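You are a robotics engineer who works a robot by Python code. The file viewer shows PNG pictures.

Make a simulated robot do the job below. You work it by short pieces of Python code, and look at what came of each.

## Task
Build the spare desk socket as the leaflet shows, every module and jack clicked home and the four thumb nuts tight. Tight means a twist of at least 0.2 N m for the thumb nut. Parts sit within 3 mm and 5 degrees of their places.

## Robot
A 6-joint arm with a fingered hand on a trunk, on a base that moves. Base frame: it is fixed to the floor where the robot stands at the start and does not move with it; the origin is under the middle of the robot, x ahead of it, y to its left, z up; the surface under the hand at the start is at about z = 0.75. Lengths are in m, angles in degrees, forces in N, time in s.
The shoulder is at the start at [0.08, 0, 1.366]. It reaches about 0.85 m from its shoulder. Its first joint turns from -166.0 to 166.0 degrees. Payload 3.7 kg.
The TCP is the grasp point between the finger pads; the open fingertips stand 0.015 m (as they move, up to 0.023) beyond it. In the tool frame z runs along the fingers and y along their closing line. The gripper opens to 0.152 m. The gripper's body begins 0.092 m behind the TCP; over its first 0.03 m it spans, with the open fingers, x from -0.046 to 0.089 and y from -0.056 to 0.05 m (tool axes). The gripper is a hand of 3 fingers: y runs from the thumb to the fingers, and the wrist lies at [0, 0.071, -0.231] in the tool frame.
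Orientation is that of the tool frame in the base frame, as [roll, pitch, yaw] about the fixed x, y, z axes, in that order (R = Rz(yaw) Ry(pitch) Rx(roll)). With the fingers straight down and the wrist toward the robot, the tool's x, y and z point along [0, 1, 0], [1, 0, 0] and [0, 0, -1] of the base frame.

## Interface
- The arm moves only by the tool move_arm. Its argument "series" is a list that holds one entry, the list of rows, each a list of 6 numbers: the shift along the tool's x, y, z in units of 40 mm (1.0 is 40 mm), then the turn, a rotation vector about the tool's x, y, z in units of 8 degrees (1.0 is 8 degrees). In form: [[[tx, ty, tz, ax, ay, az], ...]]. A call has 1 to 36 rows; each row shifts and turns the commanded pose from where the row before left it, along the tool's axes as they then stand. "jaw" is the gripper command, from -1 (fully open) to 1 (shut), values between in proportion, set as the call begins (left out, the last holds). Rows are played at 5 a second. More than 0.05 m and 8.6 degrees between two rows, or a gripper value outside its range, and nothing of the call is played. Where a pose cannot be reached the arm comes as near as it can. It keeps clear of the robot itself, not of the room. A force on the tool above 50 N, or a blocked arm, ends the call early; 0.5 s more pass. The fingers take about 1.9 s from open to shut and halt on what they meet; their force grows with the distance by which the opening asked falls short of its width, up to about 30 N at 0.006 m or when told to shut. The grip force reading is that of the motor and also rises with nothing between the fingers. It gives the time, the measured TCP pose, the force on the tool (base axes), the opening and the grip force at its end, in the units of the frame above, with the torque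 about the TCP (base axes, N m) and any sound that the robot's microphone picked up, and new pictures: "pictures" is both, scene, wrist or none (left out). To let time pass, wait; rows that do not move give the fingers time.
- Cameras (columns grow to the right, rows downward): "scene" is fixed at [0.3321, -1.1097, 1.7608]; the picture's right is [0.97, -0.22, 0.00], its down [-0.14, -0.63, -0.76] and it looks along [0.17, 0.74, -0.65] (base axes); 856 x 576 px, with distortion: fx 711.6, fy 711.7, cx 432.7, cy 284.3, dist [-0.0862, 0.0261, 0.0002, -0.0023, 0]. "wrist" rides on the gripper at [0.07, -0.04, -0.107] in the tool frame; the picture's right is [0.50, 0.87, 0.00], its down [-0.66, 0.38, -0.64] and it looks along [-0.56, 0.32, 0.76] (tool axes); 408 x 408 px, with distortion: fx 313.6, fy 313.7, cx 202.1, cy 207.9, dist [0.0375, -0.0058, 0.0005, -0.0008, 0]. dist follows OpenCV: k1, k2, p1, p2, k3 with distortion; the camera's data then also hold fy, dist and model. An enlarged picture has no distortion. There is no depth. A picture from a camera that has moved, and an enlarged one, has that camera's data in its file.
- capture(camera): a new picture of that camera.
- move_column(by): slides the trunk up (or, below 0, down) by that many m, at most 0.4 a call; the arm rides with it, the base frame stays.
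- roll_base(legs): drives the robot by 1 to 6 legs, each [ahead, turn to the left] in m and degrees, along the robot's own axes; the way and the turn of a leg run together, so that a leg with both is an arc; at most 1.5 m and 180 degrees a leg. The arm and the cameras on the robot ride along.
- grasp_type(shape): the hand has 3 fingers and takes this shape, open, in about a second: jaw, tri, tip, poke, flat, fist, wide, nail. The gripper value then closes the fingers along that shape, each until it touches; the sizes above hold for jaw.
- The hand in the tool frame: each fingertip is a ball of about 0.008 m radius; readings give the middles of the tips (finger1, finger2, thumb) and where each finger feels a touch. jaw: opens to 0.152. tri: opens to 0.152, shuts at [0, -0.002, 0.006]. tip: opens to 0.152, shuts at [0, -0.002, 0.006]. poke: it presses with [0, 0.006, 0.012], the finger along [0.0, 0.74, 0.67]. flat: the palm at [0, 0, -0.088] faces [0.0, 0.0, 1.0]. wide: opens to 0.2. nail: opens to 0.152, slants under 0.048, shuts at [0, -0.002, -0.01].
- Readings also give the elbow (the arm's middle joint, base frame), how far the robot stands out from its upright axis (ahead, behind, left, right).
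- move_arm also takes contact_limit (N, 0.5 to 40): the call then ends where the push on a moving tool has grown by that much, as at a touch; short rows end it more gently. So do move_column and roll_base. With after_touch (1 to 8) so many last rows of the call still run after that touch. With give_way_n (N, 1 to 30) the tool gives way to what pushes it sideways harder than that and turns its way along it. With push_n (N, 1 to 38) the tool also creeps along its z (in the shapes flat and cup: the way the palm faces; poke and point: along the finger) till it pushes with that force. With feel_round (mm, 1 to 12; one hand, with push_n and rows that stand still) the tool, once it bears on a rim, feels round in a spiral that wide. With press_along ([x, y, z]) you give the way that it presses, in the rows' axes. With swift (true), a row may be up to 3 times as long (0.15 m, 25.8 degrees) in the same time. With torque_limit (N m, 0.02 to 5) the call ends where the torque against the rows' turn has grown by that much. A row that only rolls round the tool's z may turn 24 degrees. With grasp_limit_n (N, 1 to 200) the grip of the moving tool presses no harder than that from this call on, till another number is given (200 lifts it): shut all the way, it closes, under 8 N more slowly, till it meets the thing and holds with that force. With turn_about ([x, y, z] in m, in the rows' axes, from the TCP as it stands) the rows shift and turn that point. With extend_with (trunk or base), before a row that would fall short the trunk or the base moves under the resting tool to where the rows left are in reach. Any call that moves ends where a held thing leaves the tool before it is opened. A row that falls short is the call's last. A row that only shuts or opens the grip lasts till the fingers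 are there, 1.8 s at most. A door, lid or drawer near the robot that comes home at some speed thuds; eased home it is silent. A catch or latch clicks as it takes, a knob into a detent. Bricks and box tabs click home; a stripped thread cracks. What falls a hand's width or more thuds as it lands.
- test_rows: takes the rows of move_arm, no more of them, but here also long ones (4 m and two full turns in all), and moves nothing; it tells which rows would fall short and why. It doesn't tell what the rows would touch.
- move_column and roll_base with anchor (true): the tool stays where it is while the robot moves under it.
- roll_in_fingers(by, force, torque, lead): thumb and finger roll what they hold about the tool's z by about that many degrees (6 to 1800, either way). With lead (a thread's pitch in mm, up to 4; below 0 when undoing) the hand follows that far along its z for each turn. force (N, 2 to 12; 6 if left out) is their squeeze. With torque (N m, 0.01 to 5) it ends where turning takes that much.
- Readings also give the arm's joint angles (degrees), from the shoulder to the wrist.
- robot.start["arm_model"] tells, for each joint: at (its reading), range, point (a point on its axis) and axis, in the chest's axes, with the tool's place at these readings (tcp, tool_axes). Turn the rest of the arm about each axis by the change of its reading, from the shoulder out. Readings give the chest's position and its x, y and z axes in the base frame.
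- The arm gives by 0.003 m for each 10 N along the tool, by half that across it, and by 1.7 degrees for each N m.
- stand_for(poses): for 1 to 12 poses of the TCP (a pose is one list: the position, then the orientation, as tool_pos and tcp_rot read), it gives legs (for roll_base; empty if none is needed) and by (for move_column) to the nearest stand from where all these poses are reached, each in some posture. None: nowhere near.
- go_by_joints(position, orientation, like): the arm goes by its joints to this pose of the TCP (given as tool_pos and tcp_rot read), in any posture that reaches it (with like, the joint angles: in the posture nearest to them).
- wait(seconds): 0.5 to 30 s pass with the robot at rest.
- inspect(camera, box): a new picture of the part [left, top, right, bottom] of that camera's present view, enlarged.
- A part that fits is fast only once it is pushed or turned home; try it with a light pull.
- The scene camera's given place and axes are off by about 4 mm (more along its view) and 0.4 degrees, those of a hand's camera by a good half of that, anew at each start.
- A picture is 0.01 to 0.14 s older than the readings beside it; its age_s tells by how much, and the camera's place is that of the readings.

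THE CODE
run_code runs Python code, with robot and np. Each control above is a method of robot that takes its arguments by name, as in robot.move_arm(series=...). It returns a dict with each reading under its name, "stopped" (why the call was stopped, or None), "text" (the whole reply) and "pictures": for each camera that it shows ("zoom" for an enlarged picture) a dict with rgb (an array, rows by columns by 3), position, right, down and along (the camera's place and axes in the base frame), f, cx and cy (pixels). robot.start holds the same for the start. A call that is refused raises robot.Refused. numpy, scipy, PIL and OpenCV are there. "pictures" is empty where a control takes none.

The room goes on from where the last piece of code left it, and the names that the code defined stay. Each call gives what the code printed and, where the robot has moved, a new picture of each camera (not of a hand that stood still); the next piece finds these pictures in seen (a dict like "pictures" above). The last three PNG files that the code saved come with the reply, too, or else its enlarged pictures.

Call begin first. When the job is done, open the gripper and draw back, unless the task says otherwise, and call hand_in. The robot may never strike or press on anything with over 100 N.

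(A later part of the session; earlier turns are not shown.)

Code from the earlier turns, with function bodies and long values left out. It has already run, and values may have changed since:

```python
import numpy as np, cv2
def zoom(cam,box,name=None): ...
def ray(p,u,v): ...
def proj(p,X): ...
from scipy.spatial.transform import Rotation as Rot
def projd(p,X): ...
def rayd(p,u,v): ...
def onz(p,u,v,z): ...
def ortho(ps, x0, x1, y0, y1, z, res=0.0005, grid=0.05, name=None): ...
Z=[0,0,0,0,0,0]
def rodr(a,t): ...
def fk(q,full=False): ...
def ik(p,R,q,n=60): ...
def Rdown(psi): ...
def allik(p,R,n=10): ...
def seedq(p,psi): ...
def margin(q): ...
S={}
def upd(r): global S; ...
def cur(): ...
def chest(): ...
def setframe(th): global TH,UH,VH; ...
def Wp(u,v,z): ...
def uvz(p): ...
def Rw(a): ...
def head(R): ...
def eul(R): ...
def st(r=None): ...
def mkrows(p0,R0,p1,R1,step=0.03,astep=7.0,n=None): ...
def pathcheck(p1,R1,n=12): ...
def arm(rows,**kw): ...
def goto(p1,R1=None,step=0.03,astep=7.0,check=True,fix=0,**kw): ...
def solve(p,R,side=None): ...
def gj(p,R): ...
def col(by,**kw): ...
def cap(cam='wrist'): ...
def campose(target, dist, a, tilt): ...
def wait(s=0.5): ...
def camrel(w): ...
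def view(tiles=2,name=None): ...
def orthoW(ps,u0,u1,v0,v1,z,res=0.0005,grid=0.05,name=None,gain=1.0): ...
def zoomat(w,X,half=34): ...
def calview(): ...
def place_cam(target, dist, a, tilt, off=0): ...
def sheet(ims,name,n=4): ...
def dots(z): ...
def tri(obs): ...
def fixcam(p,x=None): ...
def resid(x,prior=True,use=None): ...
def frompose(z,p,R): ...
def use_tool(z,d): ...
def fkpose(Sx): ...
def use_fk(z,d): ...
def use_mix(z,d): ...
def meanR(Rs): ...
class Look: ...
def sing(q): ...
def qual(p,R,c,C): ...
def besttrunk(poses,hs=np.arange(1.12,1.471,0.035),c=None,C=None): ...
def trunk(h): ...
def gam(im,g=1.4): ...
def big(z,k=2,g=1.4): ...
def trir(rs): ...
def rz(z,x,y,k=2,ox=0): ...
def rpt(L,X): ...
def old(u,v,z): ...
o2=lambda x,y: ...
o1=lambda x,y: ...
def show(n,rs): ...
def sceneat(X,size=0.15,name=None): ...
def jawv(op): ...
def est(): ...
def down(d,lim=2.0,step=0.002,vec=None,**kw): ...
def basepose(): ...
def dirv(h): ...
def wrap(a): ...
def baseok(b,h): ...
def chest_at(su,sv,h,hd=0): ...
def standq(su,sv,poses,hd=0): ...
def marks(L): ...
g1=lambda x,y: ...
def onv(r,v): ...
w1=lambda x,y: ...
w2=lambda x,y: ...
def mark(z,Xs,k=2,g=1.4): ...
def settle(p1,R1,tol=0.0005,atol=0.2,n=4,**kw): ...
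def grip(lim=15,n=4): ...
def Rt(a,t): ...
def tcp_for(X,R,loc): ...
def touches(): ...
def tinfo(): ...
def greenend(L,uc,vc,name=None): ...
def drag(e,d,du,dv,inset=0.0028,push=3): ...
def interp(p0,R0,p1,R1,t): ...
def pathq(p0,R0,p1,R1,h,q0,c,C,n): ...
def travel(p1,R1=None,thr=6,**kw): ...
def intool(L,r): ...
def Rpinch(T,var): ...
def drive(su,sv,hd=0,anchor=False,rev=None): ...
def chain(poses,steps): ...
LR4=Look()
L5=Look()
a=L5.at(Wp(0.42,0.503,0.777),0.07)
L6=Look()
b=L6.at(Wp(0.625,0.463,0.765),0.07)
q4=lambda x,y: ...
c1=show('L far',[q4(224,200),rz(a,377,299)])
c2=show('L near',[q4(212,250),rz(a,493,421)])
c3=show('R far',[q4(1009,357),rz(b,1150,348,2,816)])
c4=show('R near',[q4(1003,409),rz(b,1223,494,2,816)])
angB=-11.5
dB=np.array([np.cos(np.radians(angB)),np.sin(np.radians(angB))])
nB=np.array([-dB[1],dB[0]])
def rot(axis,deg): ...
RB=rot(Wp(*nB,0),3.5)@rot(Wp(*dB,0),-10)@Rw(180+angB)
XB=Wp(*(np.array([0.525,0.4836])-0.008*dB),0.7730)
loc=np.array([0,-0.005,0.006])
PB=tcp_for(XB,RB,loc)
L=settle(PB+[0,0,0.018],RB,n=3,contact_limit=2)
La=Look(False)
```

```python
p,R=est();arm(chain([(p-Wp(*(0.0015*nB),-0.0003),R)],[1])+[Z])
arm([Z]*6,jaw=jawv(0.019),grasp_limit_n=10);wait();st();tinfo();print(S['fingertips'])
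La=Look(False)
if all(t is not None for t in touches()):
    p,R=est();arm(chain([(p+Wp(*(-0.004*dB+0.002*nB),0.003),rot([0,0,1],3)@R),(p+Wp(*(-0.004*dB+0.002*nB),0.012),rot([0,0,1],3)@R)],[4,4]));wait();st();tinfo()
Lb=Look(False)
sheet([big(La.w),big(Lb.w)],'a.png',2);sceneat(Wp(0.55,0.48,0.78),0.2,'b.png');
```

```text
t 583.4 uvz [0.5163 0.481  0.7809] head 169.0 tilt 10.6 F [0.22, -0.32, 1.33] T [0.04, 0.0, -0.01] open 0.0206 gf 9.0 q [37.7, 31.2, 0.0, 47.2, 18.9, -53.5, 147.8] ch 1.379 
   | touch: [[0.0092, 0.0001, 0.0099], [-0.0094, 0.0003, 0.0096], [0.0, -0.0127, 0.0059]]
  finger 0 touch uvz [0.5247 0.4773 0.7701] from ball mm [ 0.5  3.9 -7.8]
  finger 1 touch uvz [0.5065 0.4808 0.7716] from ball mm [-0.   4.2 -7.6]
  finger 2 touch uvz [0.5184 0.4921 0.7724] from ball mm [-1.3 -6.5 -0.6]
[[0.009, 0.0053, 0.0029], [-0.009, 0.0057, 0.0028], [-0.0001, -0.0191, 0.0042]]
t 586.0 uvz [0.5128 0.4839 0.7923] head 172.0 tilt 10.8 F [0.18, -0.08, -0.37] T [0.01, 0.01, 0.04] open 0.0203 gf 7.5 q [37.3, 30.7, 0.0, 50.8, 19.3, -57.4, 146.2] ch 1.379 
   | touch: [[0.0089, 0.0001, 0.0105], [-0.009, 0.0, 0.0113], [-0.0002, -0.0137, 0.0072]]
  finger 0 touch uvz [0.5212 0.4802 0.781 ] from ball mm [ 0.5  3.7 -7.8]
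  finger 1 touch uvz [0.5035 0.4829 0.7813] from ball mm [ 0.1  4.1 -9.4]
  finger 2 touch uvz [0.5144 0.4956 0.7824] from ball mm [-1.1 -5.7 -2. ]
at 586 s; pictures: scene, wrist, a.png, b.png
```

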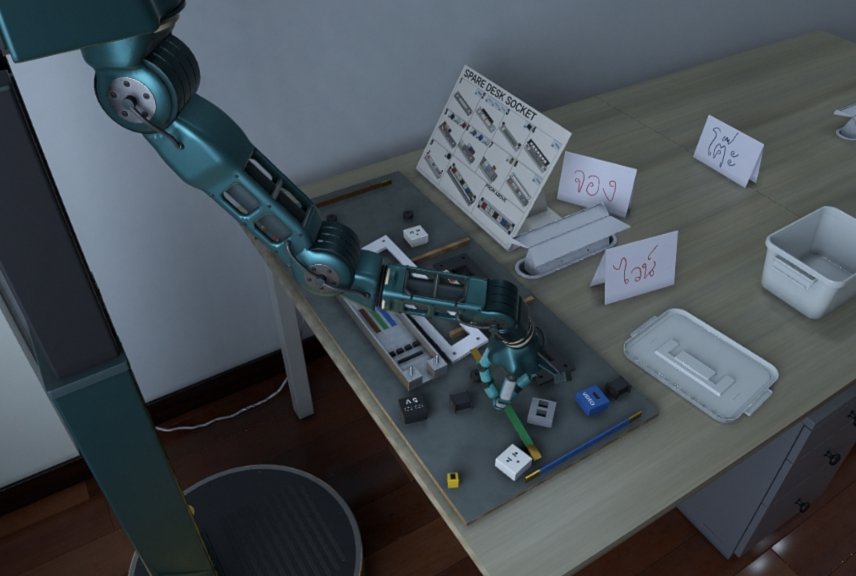

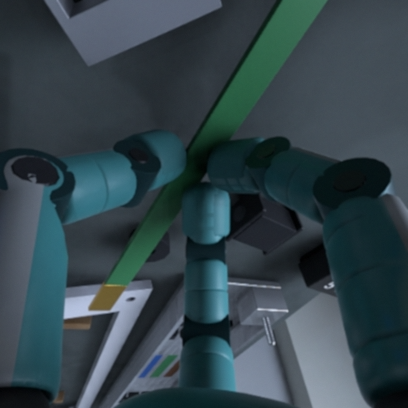

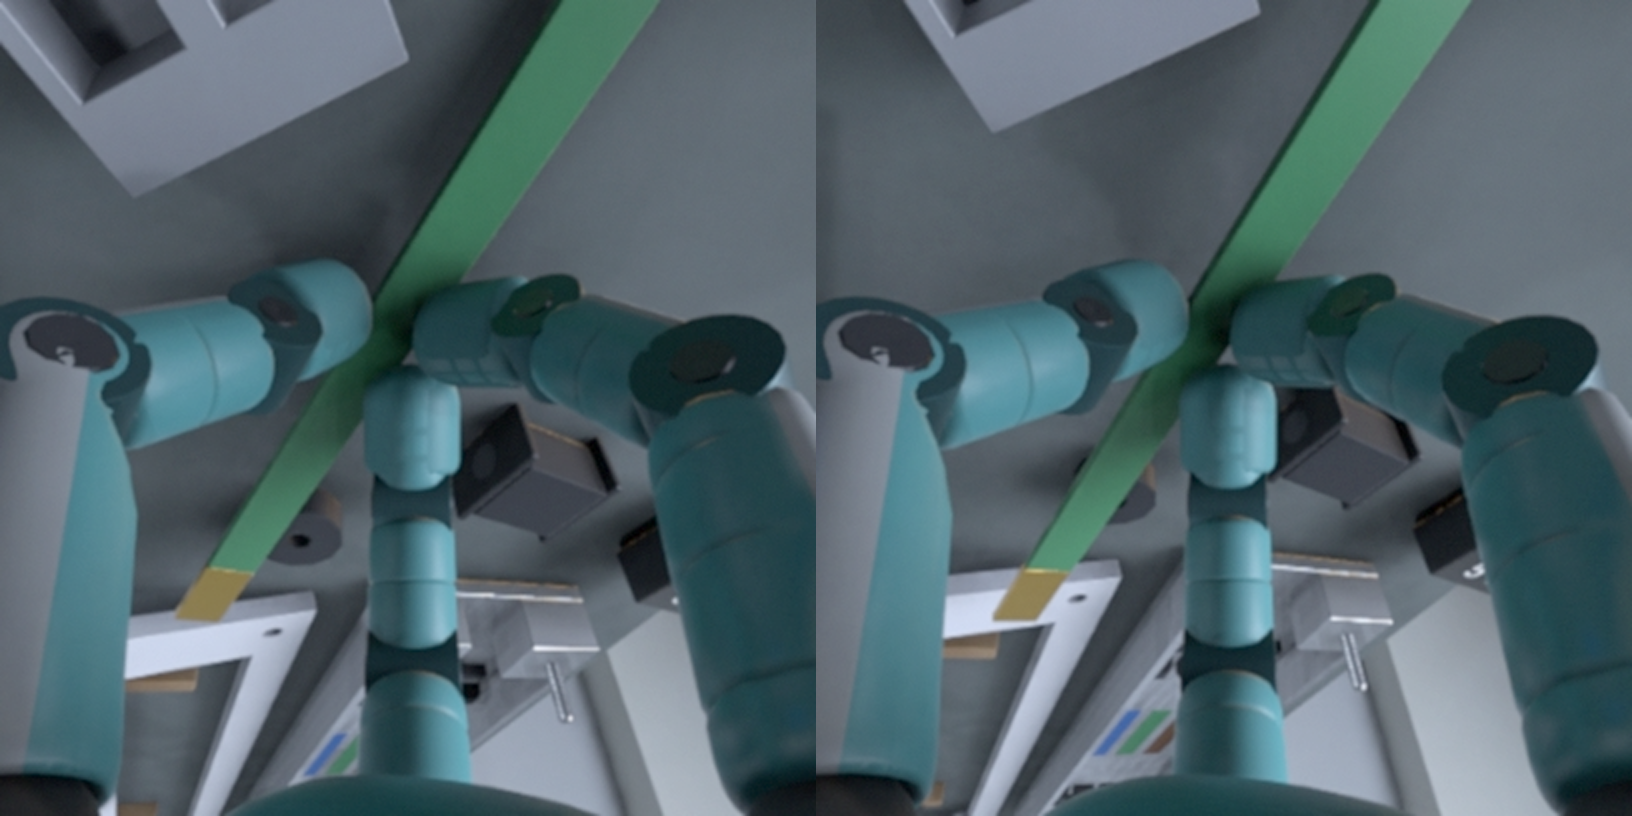

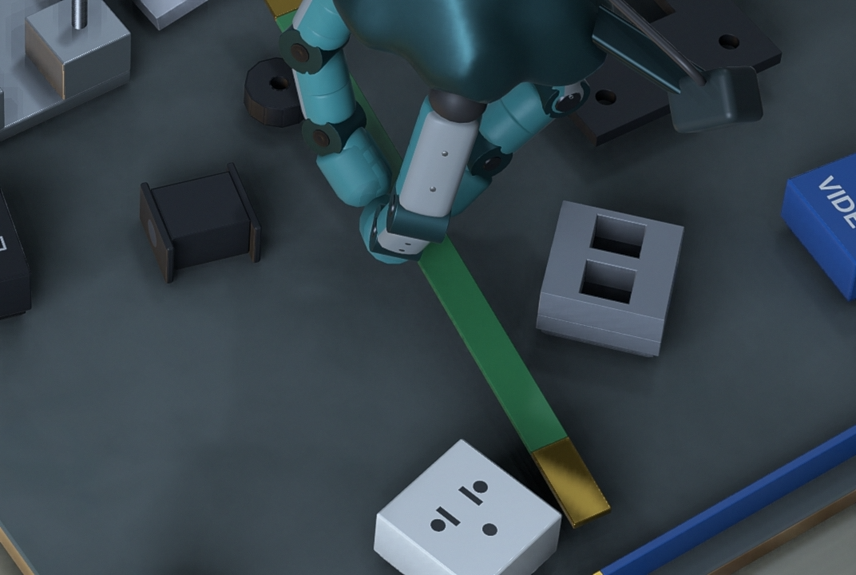

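```python
aS=24.7;dS=np.array([np.cos(np.radians(aS)),np.sin(np.radians(aS))]);nS=np.array([-dS[1],dS[0]])
cS=np.array([0.4488,0.343])+0.102*dS
def Rbar(a): return rot(Wp(np.cos(np.radians(a)),np.sin(np.radians(a)),0),-12)@Rw(180+a)
locb=np.array([0.008,-0.0065,0.009])
p,R=est();b0=uvz(p+R@locb);print(b0)
poses=[(tcp_for(Wp(b0[0]+0.002,b0[1],0.799),Rbar(-8),locb),Rbar(-8)),(tcp_for(Wp(0.54,0.44,0.799),Rbar(5),locb),Rbar(5)),(tcp_for(Wp(*cS,0.798),Rbar(aS),locb),Rbar(aS)),(tcp_for(Wp(*cS,0.7885),Rbar(aS),locb),Rbar(aS))]
print([pathcheck(*x)[0] for x in poses])
r=arm(chain(poses,[4,7,8,4]));st();tinfo()
if not r['stopped']:
    arm([Z]*4,jaw=jawv(0.04));p,R=est();goto(p+[0,0,0.05],R,step=0.008);st()
sceneat(Wp(0.54,0.40,0.78),0.22,'b.png');
```

```text
[0.52133646 0.48705842 0.78140358]
[np.float64(22.23535824315917), np.float64(26.6316081503698), np.float64(28.703186920133646), np.float64(28.789106278096767)]
t 587.5 uvz [0.5153 0.4849 0.8082] head 172.3 tilt 11.4 F [-0.6, -0.1, 0.4] T [-0.07, 0.01, -0.01] open 0.0192 gf 0.1 q [35.7, 29.8, 0.0, 56.2, 14.6, -61.0, 148.8] ch 1.380 STOP:stopped in row 6: the held thing left the tool; the commanded pose is now the measured one
   | stopped in row 6: the held thing left the tool; the commanded pose is now the measured one
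at 588 s; pictures: scene, wrist, b.png
```

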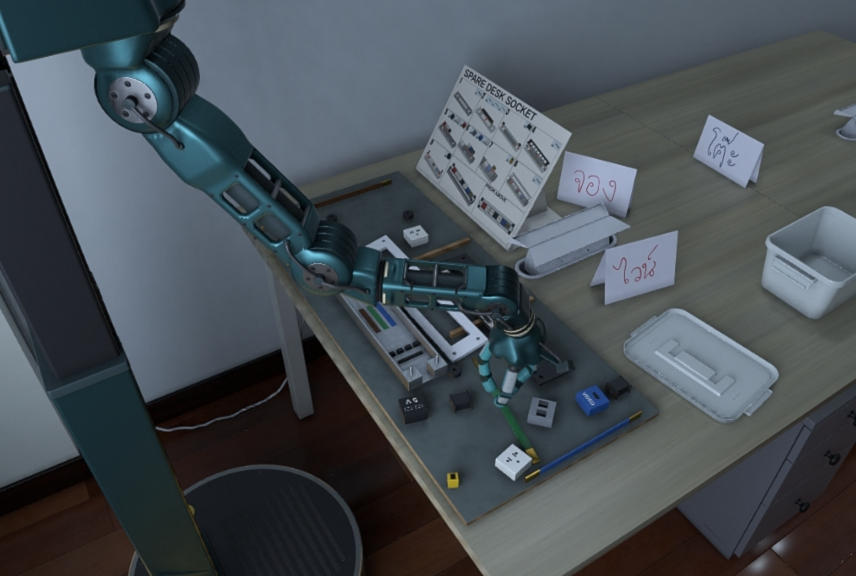

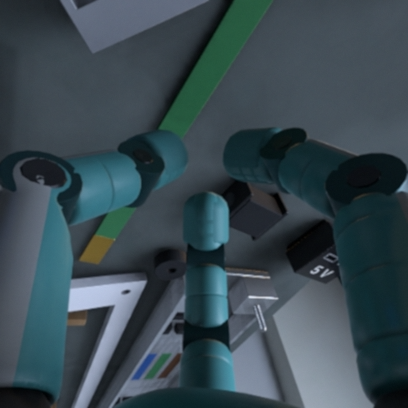

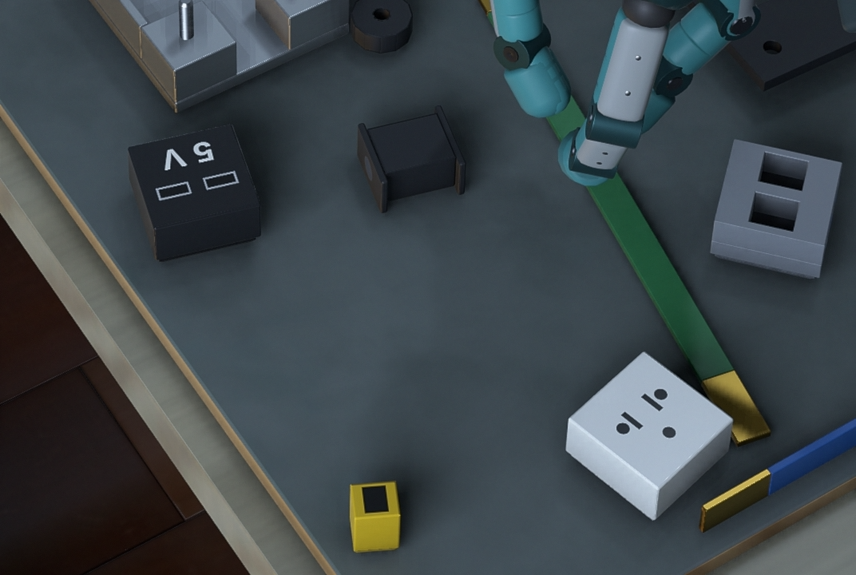

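```python
p,R=est();goto(p+[0,0,0.07],R);arm([Z],jaw=-1,grasp_limit_n=200)
p,R=place_cam(Wp(0.52,0.47,0.77),0.29,190,28,8);travel(p,R);st()
LR4=Look();LR4.ortho(0.36,0.69,0.36,0.58,0.764,0.00025,'a.png',grid=0.02);print(uvz(LR4.w['position']))
```

```text
t 592.4 uvz [0.5184 0.4692 0.9254] head -166.9 tilt 27.9 F [0.0, -1.6, -0.3] T [-0.01, -0.04, 0.05] open 0.151 gf 0.0 q [39.5, 4.9, 0.0, 108.1, 28.4, -61.7, 120.3] ch 1.380 
[0.52983179 0.4828748  1.05631296]
at 593 s; pictures: scene, wrist, a.png
```

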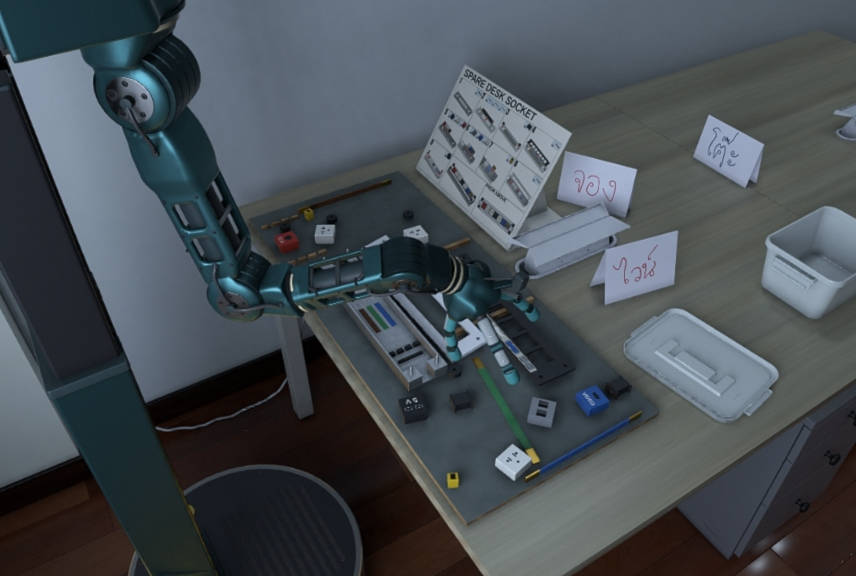

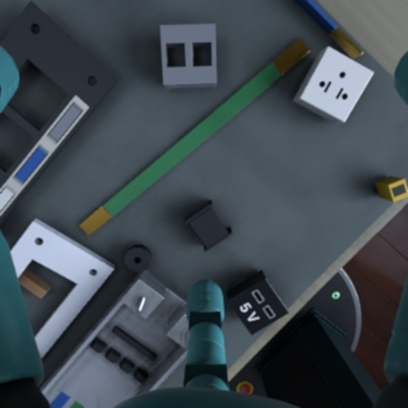

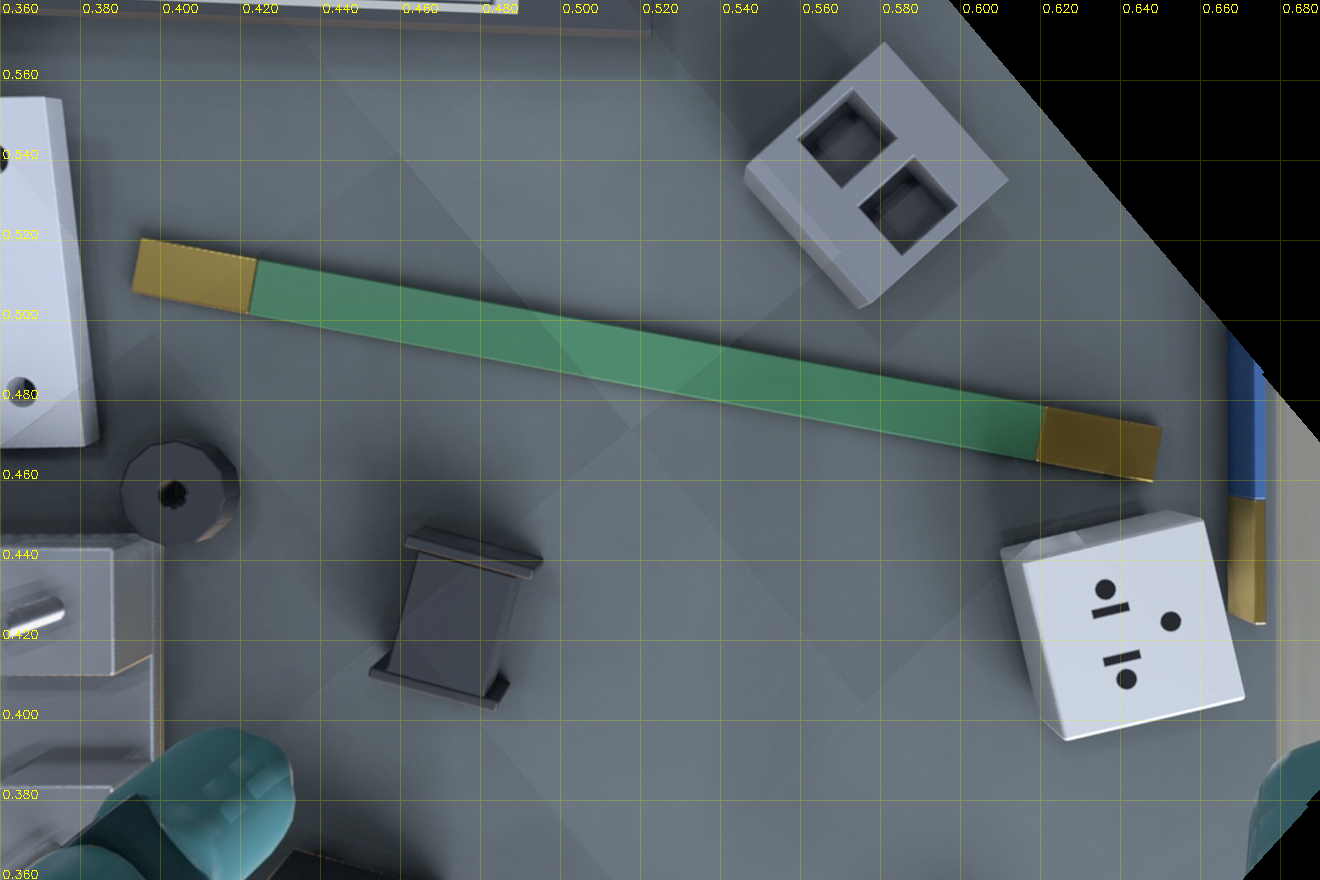

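```python
angB=-10.5;dB=np.array([np.cos(np.radians(angB)),np.sin(np.radians(angB))]);nB=np.array([-dB[1],dB[0]])
gB=np.array([0.5217,0.4901])
RB=Rw(180+angB);PB=Wp(*(gB-0.0055*nB),0.7605)
travel(PB+[0,0,0.12],RB);upd(robot.grasp_type(shape='nail'));arm([Z]*2,jaw=jawv(0.0375))
goto(PB+[0,0,0.04],RB,step=0.015);L=settle(PB+[0,0,0.012],RB,n=3,contact_limit=2)
down(0.018,2.5,0.001);wait();st();tinfo()
assert all(t is None or t[2]>-0.005 for t in touches()) and cur()[0][2]<0.7615
arm([Z]*4,push_n=3.5)
for k in range(3):
    r=arm([Z]*7,jaw=jawv(0.015),grasp_limit_n=5,push_n=3.5);st()
    if not r['stopped']:break
p,R=est();r=arm(chain([(p+[0,0,0.008],R)],[3]));st()
def held(): return (not S['stopped']) and all(t is not None for t in touches())
locb=np.array([0,-0.006,-0.003])
if held():
    p,R=est();b0=uvz(p+R@locb)
    r=arm(chain([(tcp_for(Wp(b0[0]+0.002,b0[1],0.7945),R,locb),R)],[7]));st()
if held():
    RS=Rw(180+aS)
    r=arm(chain([(tcp_for(Wp(0.539,0.44,0.7945),Rw(185),locb),Rw(185)),(tcp_for(Wp(*cS,0.7945),RS,locb),RS),(tcp_for(Wp(*cS,0.7875),RS,locb),RS)],[9,11,3]));st()
if not S['stopped']:
    arm([Z]*4,jaw=jawv(0.04));p,R=est();goto(p+[0,0,0.05],R,step=0.008);st()
sceneat(Wp(0.54,0.42,0.78),0.24,'b.png');
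```

```text
settle 2 err uvz mm [-0.2 -0.9 -0.1] rot [-0.04  0.08  0.17]
t 608.5 uvz [0.5206 0.485  0.7584] head 169.3 tilt 0.1 F [0.07, -0.38, 1.92] T [-0.01, 0.0, 0.02] open 0.0379 gf 0.1 q [38.5, 24.2, 0.0, 52.5, 25.2, -42.7, 139.6] ch 1.379 
   | touch: [[0.02, 0.0119, -0.0021], -, -]
  finger 0 touch uvz [0.5381 0.4691 0.76  ] from ball mm [-2.8  0.6 -7.8]
t 611.1 uvz [0.5215 0.484  0.7574] head 169.4 tilt 0.1 F [0.31, 0.2, 1.75] T [0.0, 0.01, 0.01] open 0.023 gf 4.6 q [38.5, 24.2, 0.0, 52.1, 25.5, -42.3, 139.2] ch 1.379 STOP:stopped in row 5: the held thing left the tool; the commanded pose is now the measured one
   | touch: [[0.0119, 0.0003, -0.0062], [-0.0123, 0.0012, -0.0036], [0.0001, -0.013, -0.0058]]
   | stopped in row 5: the held thing left the tool; the commanded pose is now the measured one
t 612.8 uvz [0.5216 0.4849 0.7584] head 169.4 tilt 0.2 F [-1.09, 0.43, 3.49] T [0.02, -0.03, -0.03] open 0.0209 gf 5.3 q [38.6, 24.2, 0.0, 52.1, 25.6, -42.3, 139.2] ch 1.380 
   | touch: [[0.011, 0.001, -0.0039], [-0.0106, 0.0007, -0.0036], [0.0, -0.0129, -0.005]]
t 613.6 uvz [0.5199 0.4862 0.7641] head 169.4 tilt 0.1 F [-0.4, 0.4, -0.4] T [0.01, 0.01, 0.0] open 0.0197 gf 5.0 q [38.4, 23.5, 0.0, 54.9, 24.5, -44.2, 140.7] ch 1.381 
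   | touch: [[0.0107, 0.001, -0.0041], [-0.0106, 0.0007, -0.0042], [-0.0016, -0.0134, -0.0028]]
t 615.5 uvz [0.5226 0.4849 0.7918] head 169.3 tilt 0.1 F [-0.4, 0.1, -0.6] T [-0.05, -0.01, -0.02] open 0.0196 gf 4.5 q [38.7, 22.1, 0.0, 63.6, 22.1, -51.0, 144.2] ch 1.381 
   | touch: [[0.0112, 0.0011, -0.0038], [-0.0105, 0.0013, -0.0033], [-0.0013, -0.0127, -0.0031]]
t 620.4 uvz [0.5447 0.3805 0.7858] head -155.4 tilt 0.2 F [-1.8, -0.7, 5.5] T [0.03, -0.02, -0.03] open 0.0174 gf 4.9 q [55.3, 17.8, 0.0, 68.8, 39.9, -80.2, 96.3] ch 1.380 
   | touch: [[0.0099, 0.0003, -0.004], [-0.0096, 0.0007, -0.0035], [-0.0022, -0.0141, -0.0019]]
t 624.5 uvz [0.5436 0.3809 0.8326] head -155.2 tilt 0.1 F [-0.3, -0.4, 1.3] T [-0.04, 0.0, -0.01] open 0.0384 gf 0.0 q [55.1, 16.8, 0.0, 80.8, 39.2, -88.7, 103.5] ch 1.380
at 624 s; pictures: scene, wrist, b.png
```

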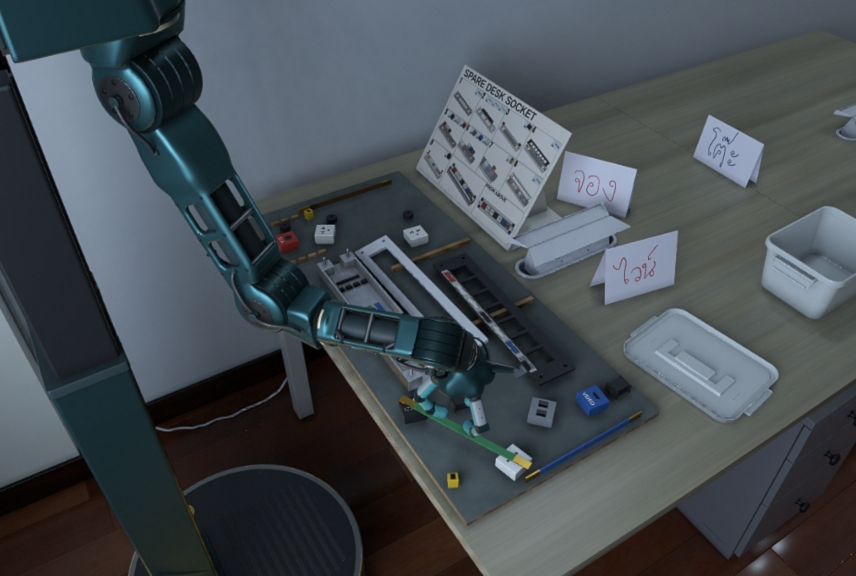

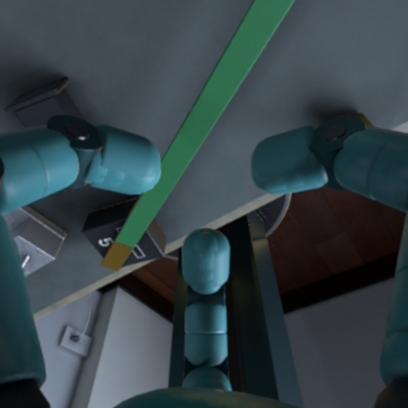

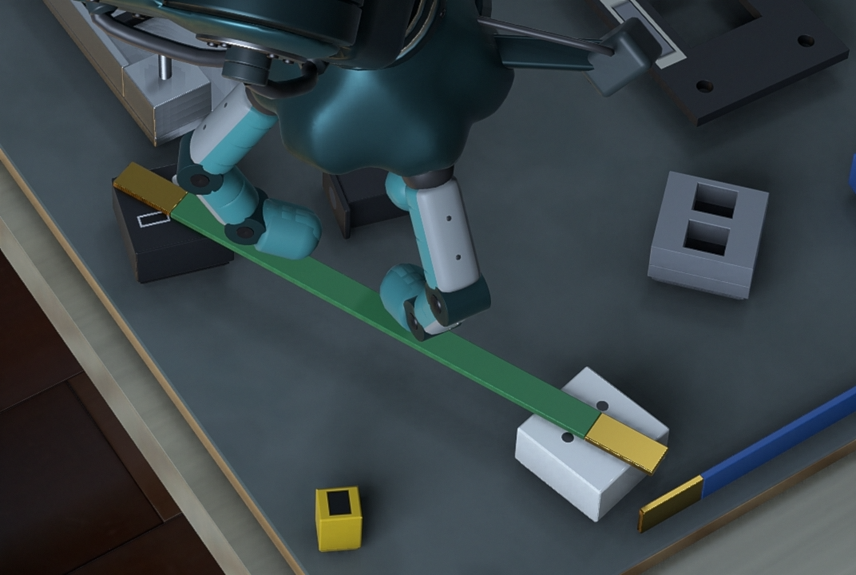

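```python
p,R=est();goto(p+[0,0,0.06],R);upd(robot.grasp_type(shape='jaw'));arm([Z],jaw=-1,grasp_limit_n=200)
p,R=place_cam(Wp(0.55,0.37,0.78),0.27,200,28,8);travel(p,R);st()
LR5=Look();LR5.ortho(0.40,0.69,0.29,0.47,0.789,0.00025,'a.png',grid=0.02);print(uvz(LR5.w['position']))
```

```text
t 628.3 uvz [0.5486 0.3672 0.9178] head -157.0 tilt 28.1 F [-0.3, 0.1, 0.2] T [-0.01, 0.01, 0.0] open 0.1512 gf 0.0 q [62.5, -0.4, 0.0, 112.5, 50.0, -80.2, 95.1] ch 1.379 
[0.55723921 0.38235364 1.04756399]
at 629 s; pictures: scene, wrist, a.png
```

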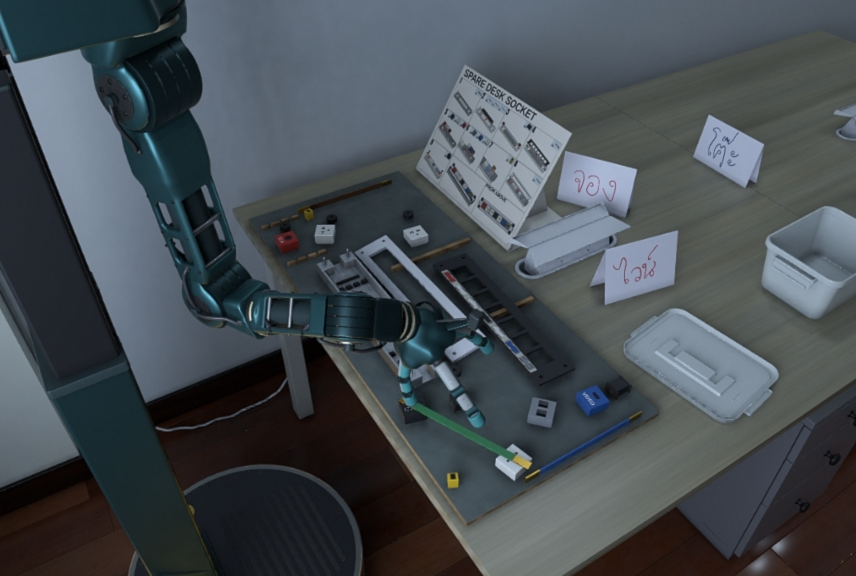

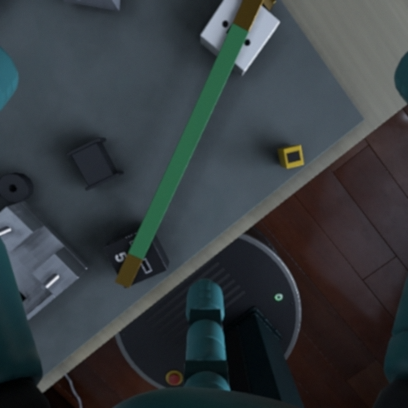

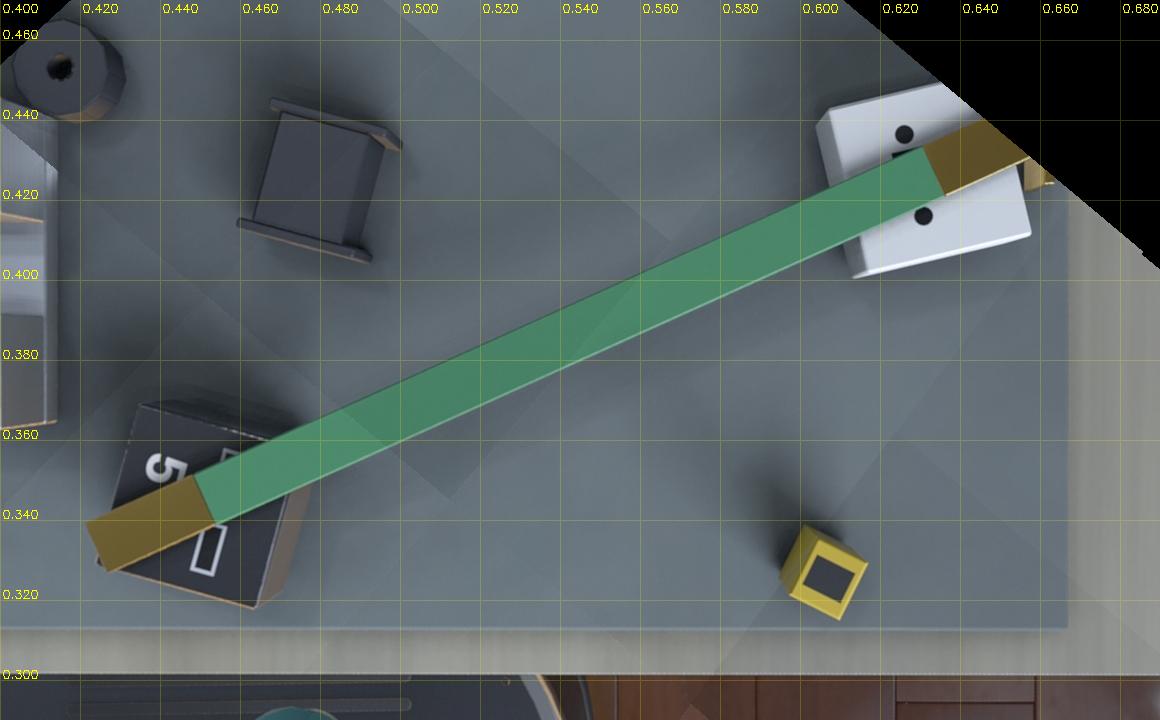

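```python
aS=24.27;dS=np.array([np.cos(np.radians(aS)),np.sin(np.radians(aS))]);nS=np.array([-dS[1],dS[0]])
cS=np.array([0.5424,0.3861]);ZS=0.786
def Rpinch(T): return rot(Wp(*dS,0),T)@Rw(aS-60)
RP=Rpinch(60)
axp=Wp(*(cS+0.010*dS+(0.007-0.00983)*nS),ZS-0.0016)
PP=tcp_for(axp,RP,np.array([0,0,0.006]))
arm([Z]*2,jaw=jawv(0.026))
travel(Wp(0.50,0.42,0.95),Rw(-150));st()
drive(0.60,0.02,0,rev=False);st()
P1=PP-0.03*RP[:,2]+[0,0,0.09]
c,C=chest();q,e=ik(C.T@(P1-c),C.T@RP,[15,-1,0,82,45,-88,-6]);print(np.round(q),e)
q2,e=ik(C.T@(PP-c),C.T@RP,q);print(np.round(q2),e)
```

```text
t 633.2 uvz [0.4989 0.4231 0.9479] head -150.0 tilt 0.3 F [0.2, -0.2, -0.2] T [0.0, 0.0, 0.0] open 0.0273 gf 0.1 q [46.3, 20.7, 0.0, 100.6, 39.8, -105.1, 121.1] ch 1.380 
legs [[0.0, -101.274], [0.353, 0.0], [0.0, 100.524]] shoulder [0.594 0.026] hd 1.9 None
t 644.0 uvz [0.8348 0.3672 0.9484] head -149.0 tilt 0.0 F [-0.1, -0.9, -0.2] T [0.01, 0.0, 0.02] open 0.0273 gf 0.1 q [46.5, 20.6, 0.0, 100.8, 40.1, -105.1, 121.0] ch 1.380 
[  30.  -14.    0.  111.   49. -102.   -2.] 1.1694642137238275e-07
[ 25.  -7.   0.  82.  49. -83. -16.] 1.4705842076492007e-07
at 644 s; pictures: scene, wrist
```

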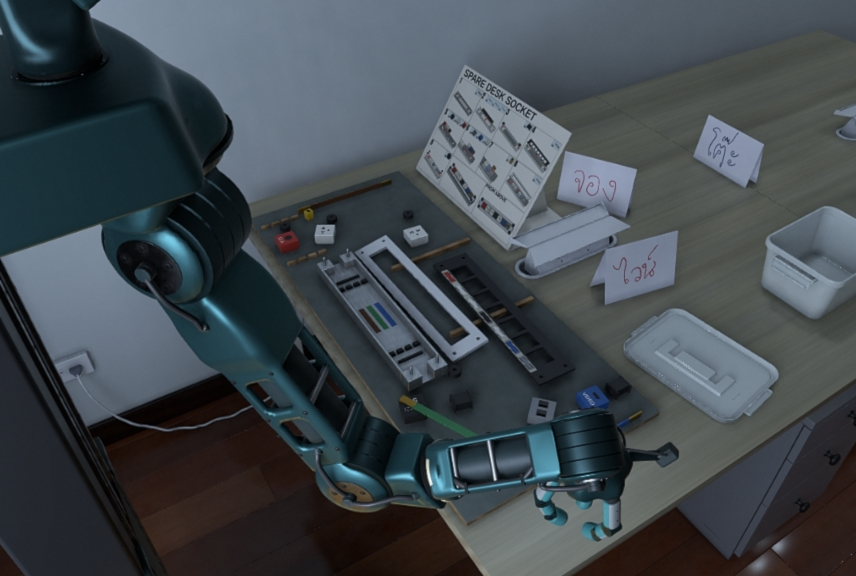

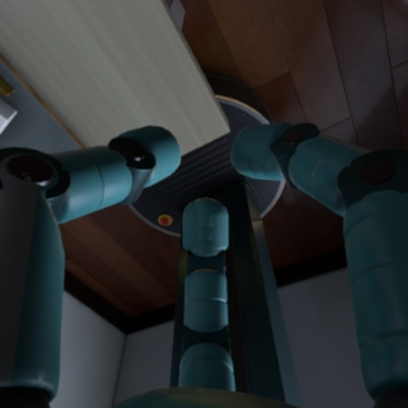

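```python
def jpath(q1,n=12):
    c,C=chest();q0=np.array(S['joint angles']);return np.array([uvz(C@fk(q0+(np.array(q1)-q0)*t)[0]+c) for t in np.linspace(0,1,n)])
P1=PP-0.03*RP[:,2]+[0,0,0.11];q,e=ik(C.T@(P1-c),C.T@RP,q);jp=jpath(q);print(np.round(q),jp.min(0),jp.max(0))
assert jp[:,2].min()>0.87
upd(robot.go_by_joints(position=[float(x) for x in P1],orientation=eul(RP),like=[float(x) for x in q]));st()
P2=PP-0.022*RP[:,2]
goto(P2+[0,0,0.03],RP,step=0.015);L=settle(P2,RP,n=4,contact_limit=2);st();print(S['fingertips'],S['elbow'])
def barpts(c,d,n,z0): return [Wp(*(c+s*d+w*n),z0) for s in(-0.1,-0.03,0,0.03,0.1) for w in(-0.007,0.007)]
sheet([mark(L.w,barpts(cS,dS,nS,0.789)),mark(L.at(axp,0.07),barpts(cS,dS,nS,0.789))],'a.png',2);sceneat(Wp(0.56,0.36,0.79),0.16,'b.png');
```

```text
[  30.  -13.    0.  115.   50. -105.    2.] [0.56549652 0.35922522 0.89433397] [0.8349046  0.39295551 0.94842774]
t 646.9 uvz [0.5655 0.3585 0.9127] head -49.7 tilt 59.9 F [0.4, 0.4, 0.2] T [0.0, -0.01, 0.01] open 0.0273 gf 0.1 q [29.7, -13.5, 0.0, 115.1, 49.7, -105.0, 1.4] ch 1.380 
settle 3 err uvz mm [ 0.6  0.1 -0.1] rot [ 0.09  0.11 -0.42]
t 653.4 uvz [0.5606 0.3654 0.7989] head -49.1 tilt 59.9 F [0.08, -0.02, 0.07] T [-0.01, -0.02, 0.02] open 0.0273 gf 0.0 q [28.4, -9.9, 0.0, 86.9, 47.7, -88.1, -16.4] ch 1.380 
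[[0.0183, 0.0108, 0.0061], [-0.0182, 0.0106, 0.0058], [0.0001, -0.0209, 0.0061]] [0.1926, -0.551, 1.0362]
at 653 s; pictures: scene, wrist, a.png, b.png
```

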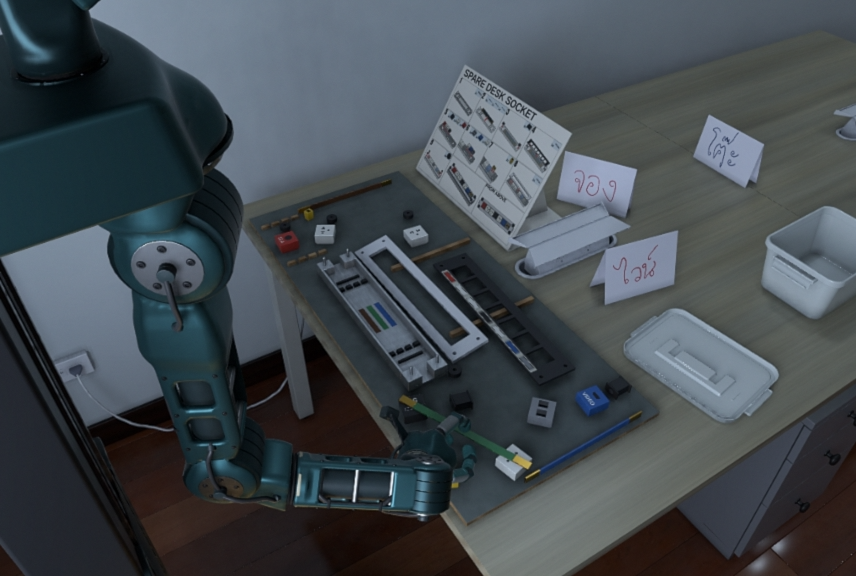

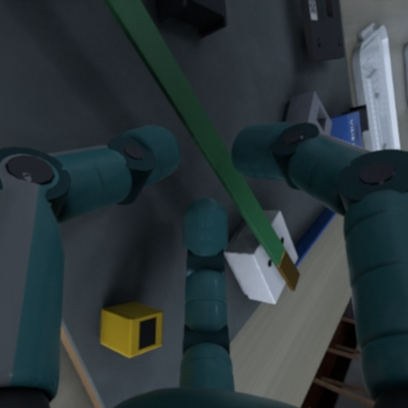

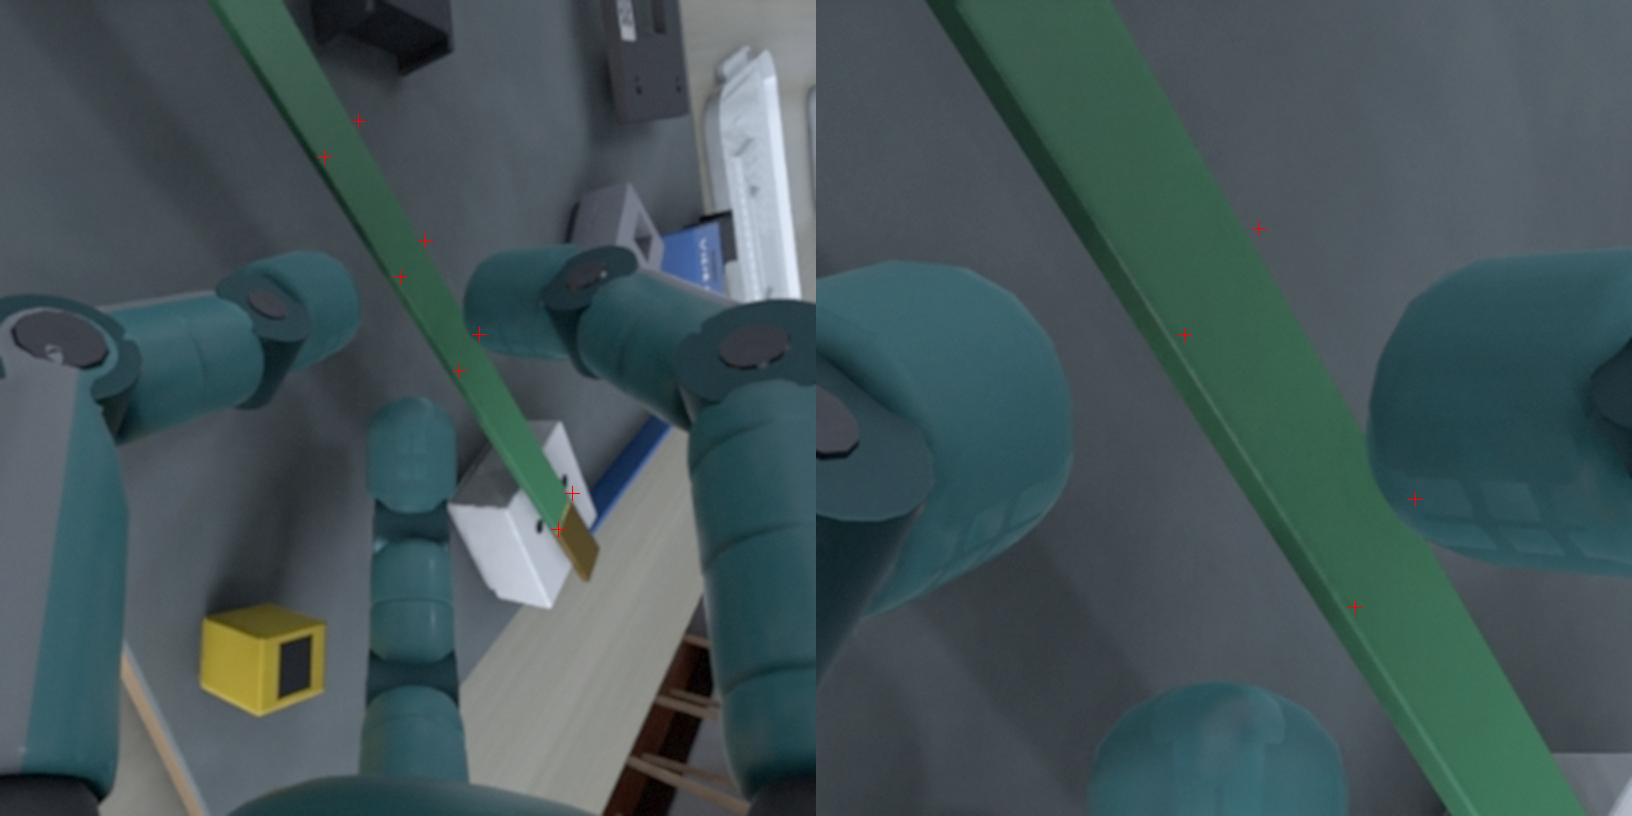

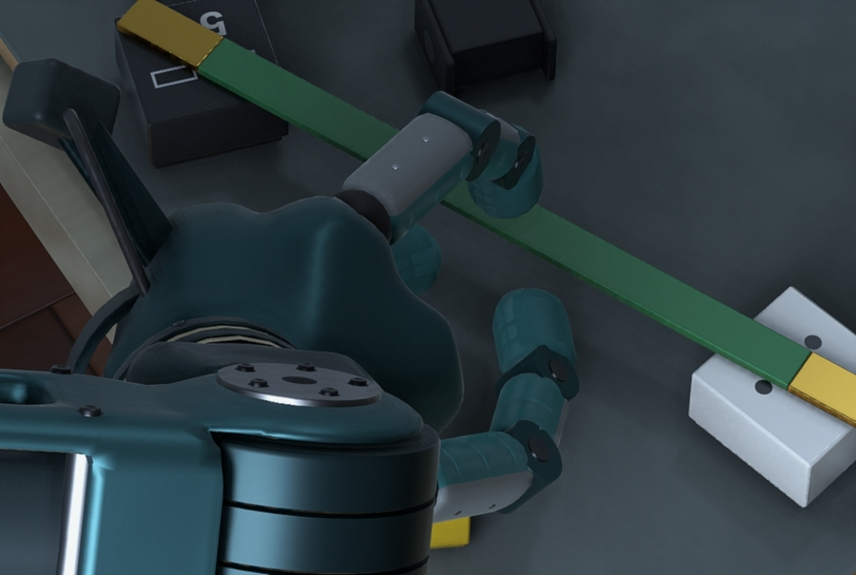

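```python
PPt=PP+[0,0,-0.0005]
arm(mkrows(L.p,L.R,PPt,RP,n=11),contact_limit=1.5);st();tinfo()
L=settle(PPt,RP,n=2,tol=0.0007,atol=0.5,contact_limit=1.5);st();tinfo()
for i,t in enumerate(S['fingertips']):
    X=uvz(L.p+L.R@np.array(t));print(i,'along %.1f  from near edge %.1f  above support %.1f'%(1000*(X[:2]-cS)@dS,1000*((X[:2]-cS)@nS+0.007),1000*(X[2]-ZS)))
sheet([mark(L.w,barpts(cS,dS,nS,0.789)),mark(L.at(axp,0.07),barpts(cS,dS,nS,0.789))],'a.png',2);sceneat(Wp(0.56,0.36,0.79),0.16,'b.png');
```

```text
t 656.0 uvz [0.5537 0.3803 0.7865] head -49.6 tilt 59.9 F [0.0, -0.3, -0.1] T [0.01, 0.0, 0.03] open 0.0273 gf 0.0 q [24.7, -7.4, 0.0, 81.7, 48.7, -83.3, -15.8] ch 1.380 
settle 1 err uvz mm [-0.1 -1.1  0.5] rot [-0.22 -0.36  0.09]
t 657.6 uvz [0.555  0.3838 0.7868] head -49.8 tilt 60.3 F [0.32, -0.21, -0.24] T [0.01, 0.01, 0.03] open 0.0273 gf 0.0 q [24.9, -7.0, 0.0, 81.1, 49.2, -83.3, -16.2] ch 1.380 
0 along 10.8  from near edge 15.8  above support 15.8
1 along 28.8  from near edge -0.2  above support -11.7
2 along -7.7  from near edge 0.2  above support -11.6
at 658 s; pictures: scene, wrist, a.png, b.png
```

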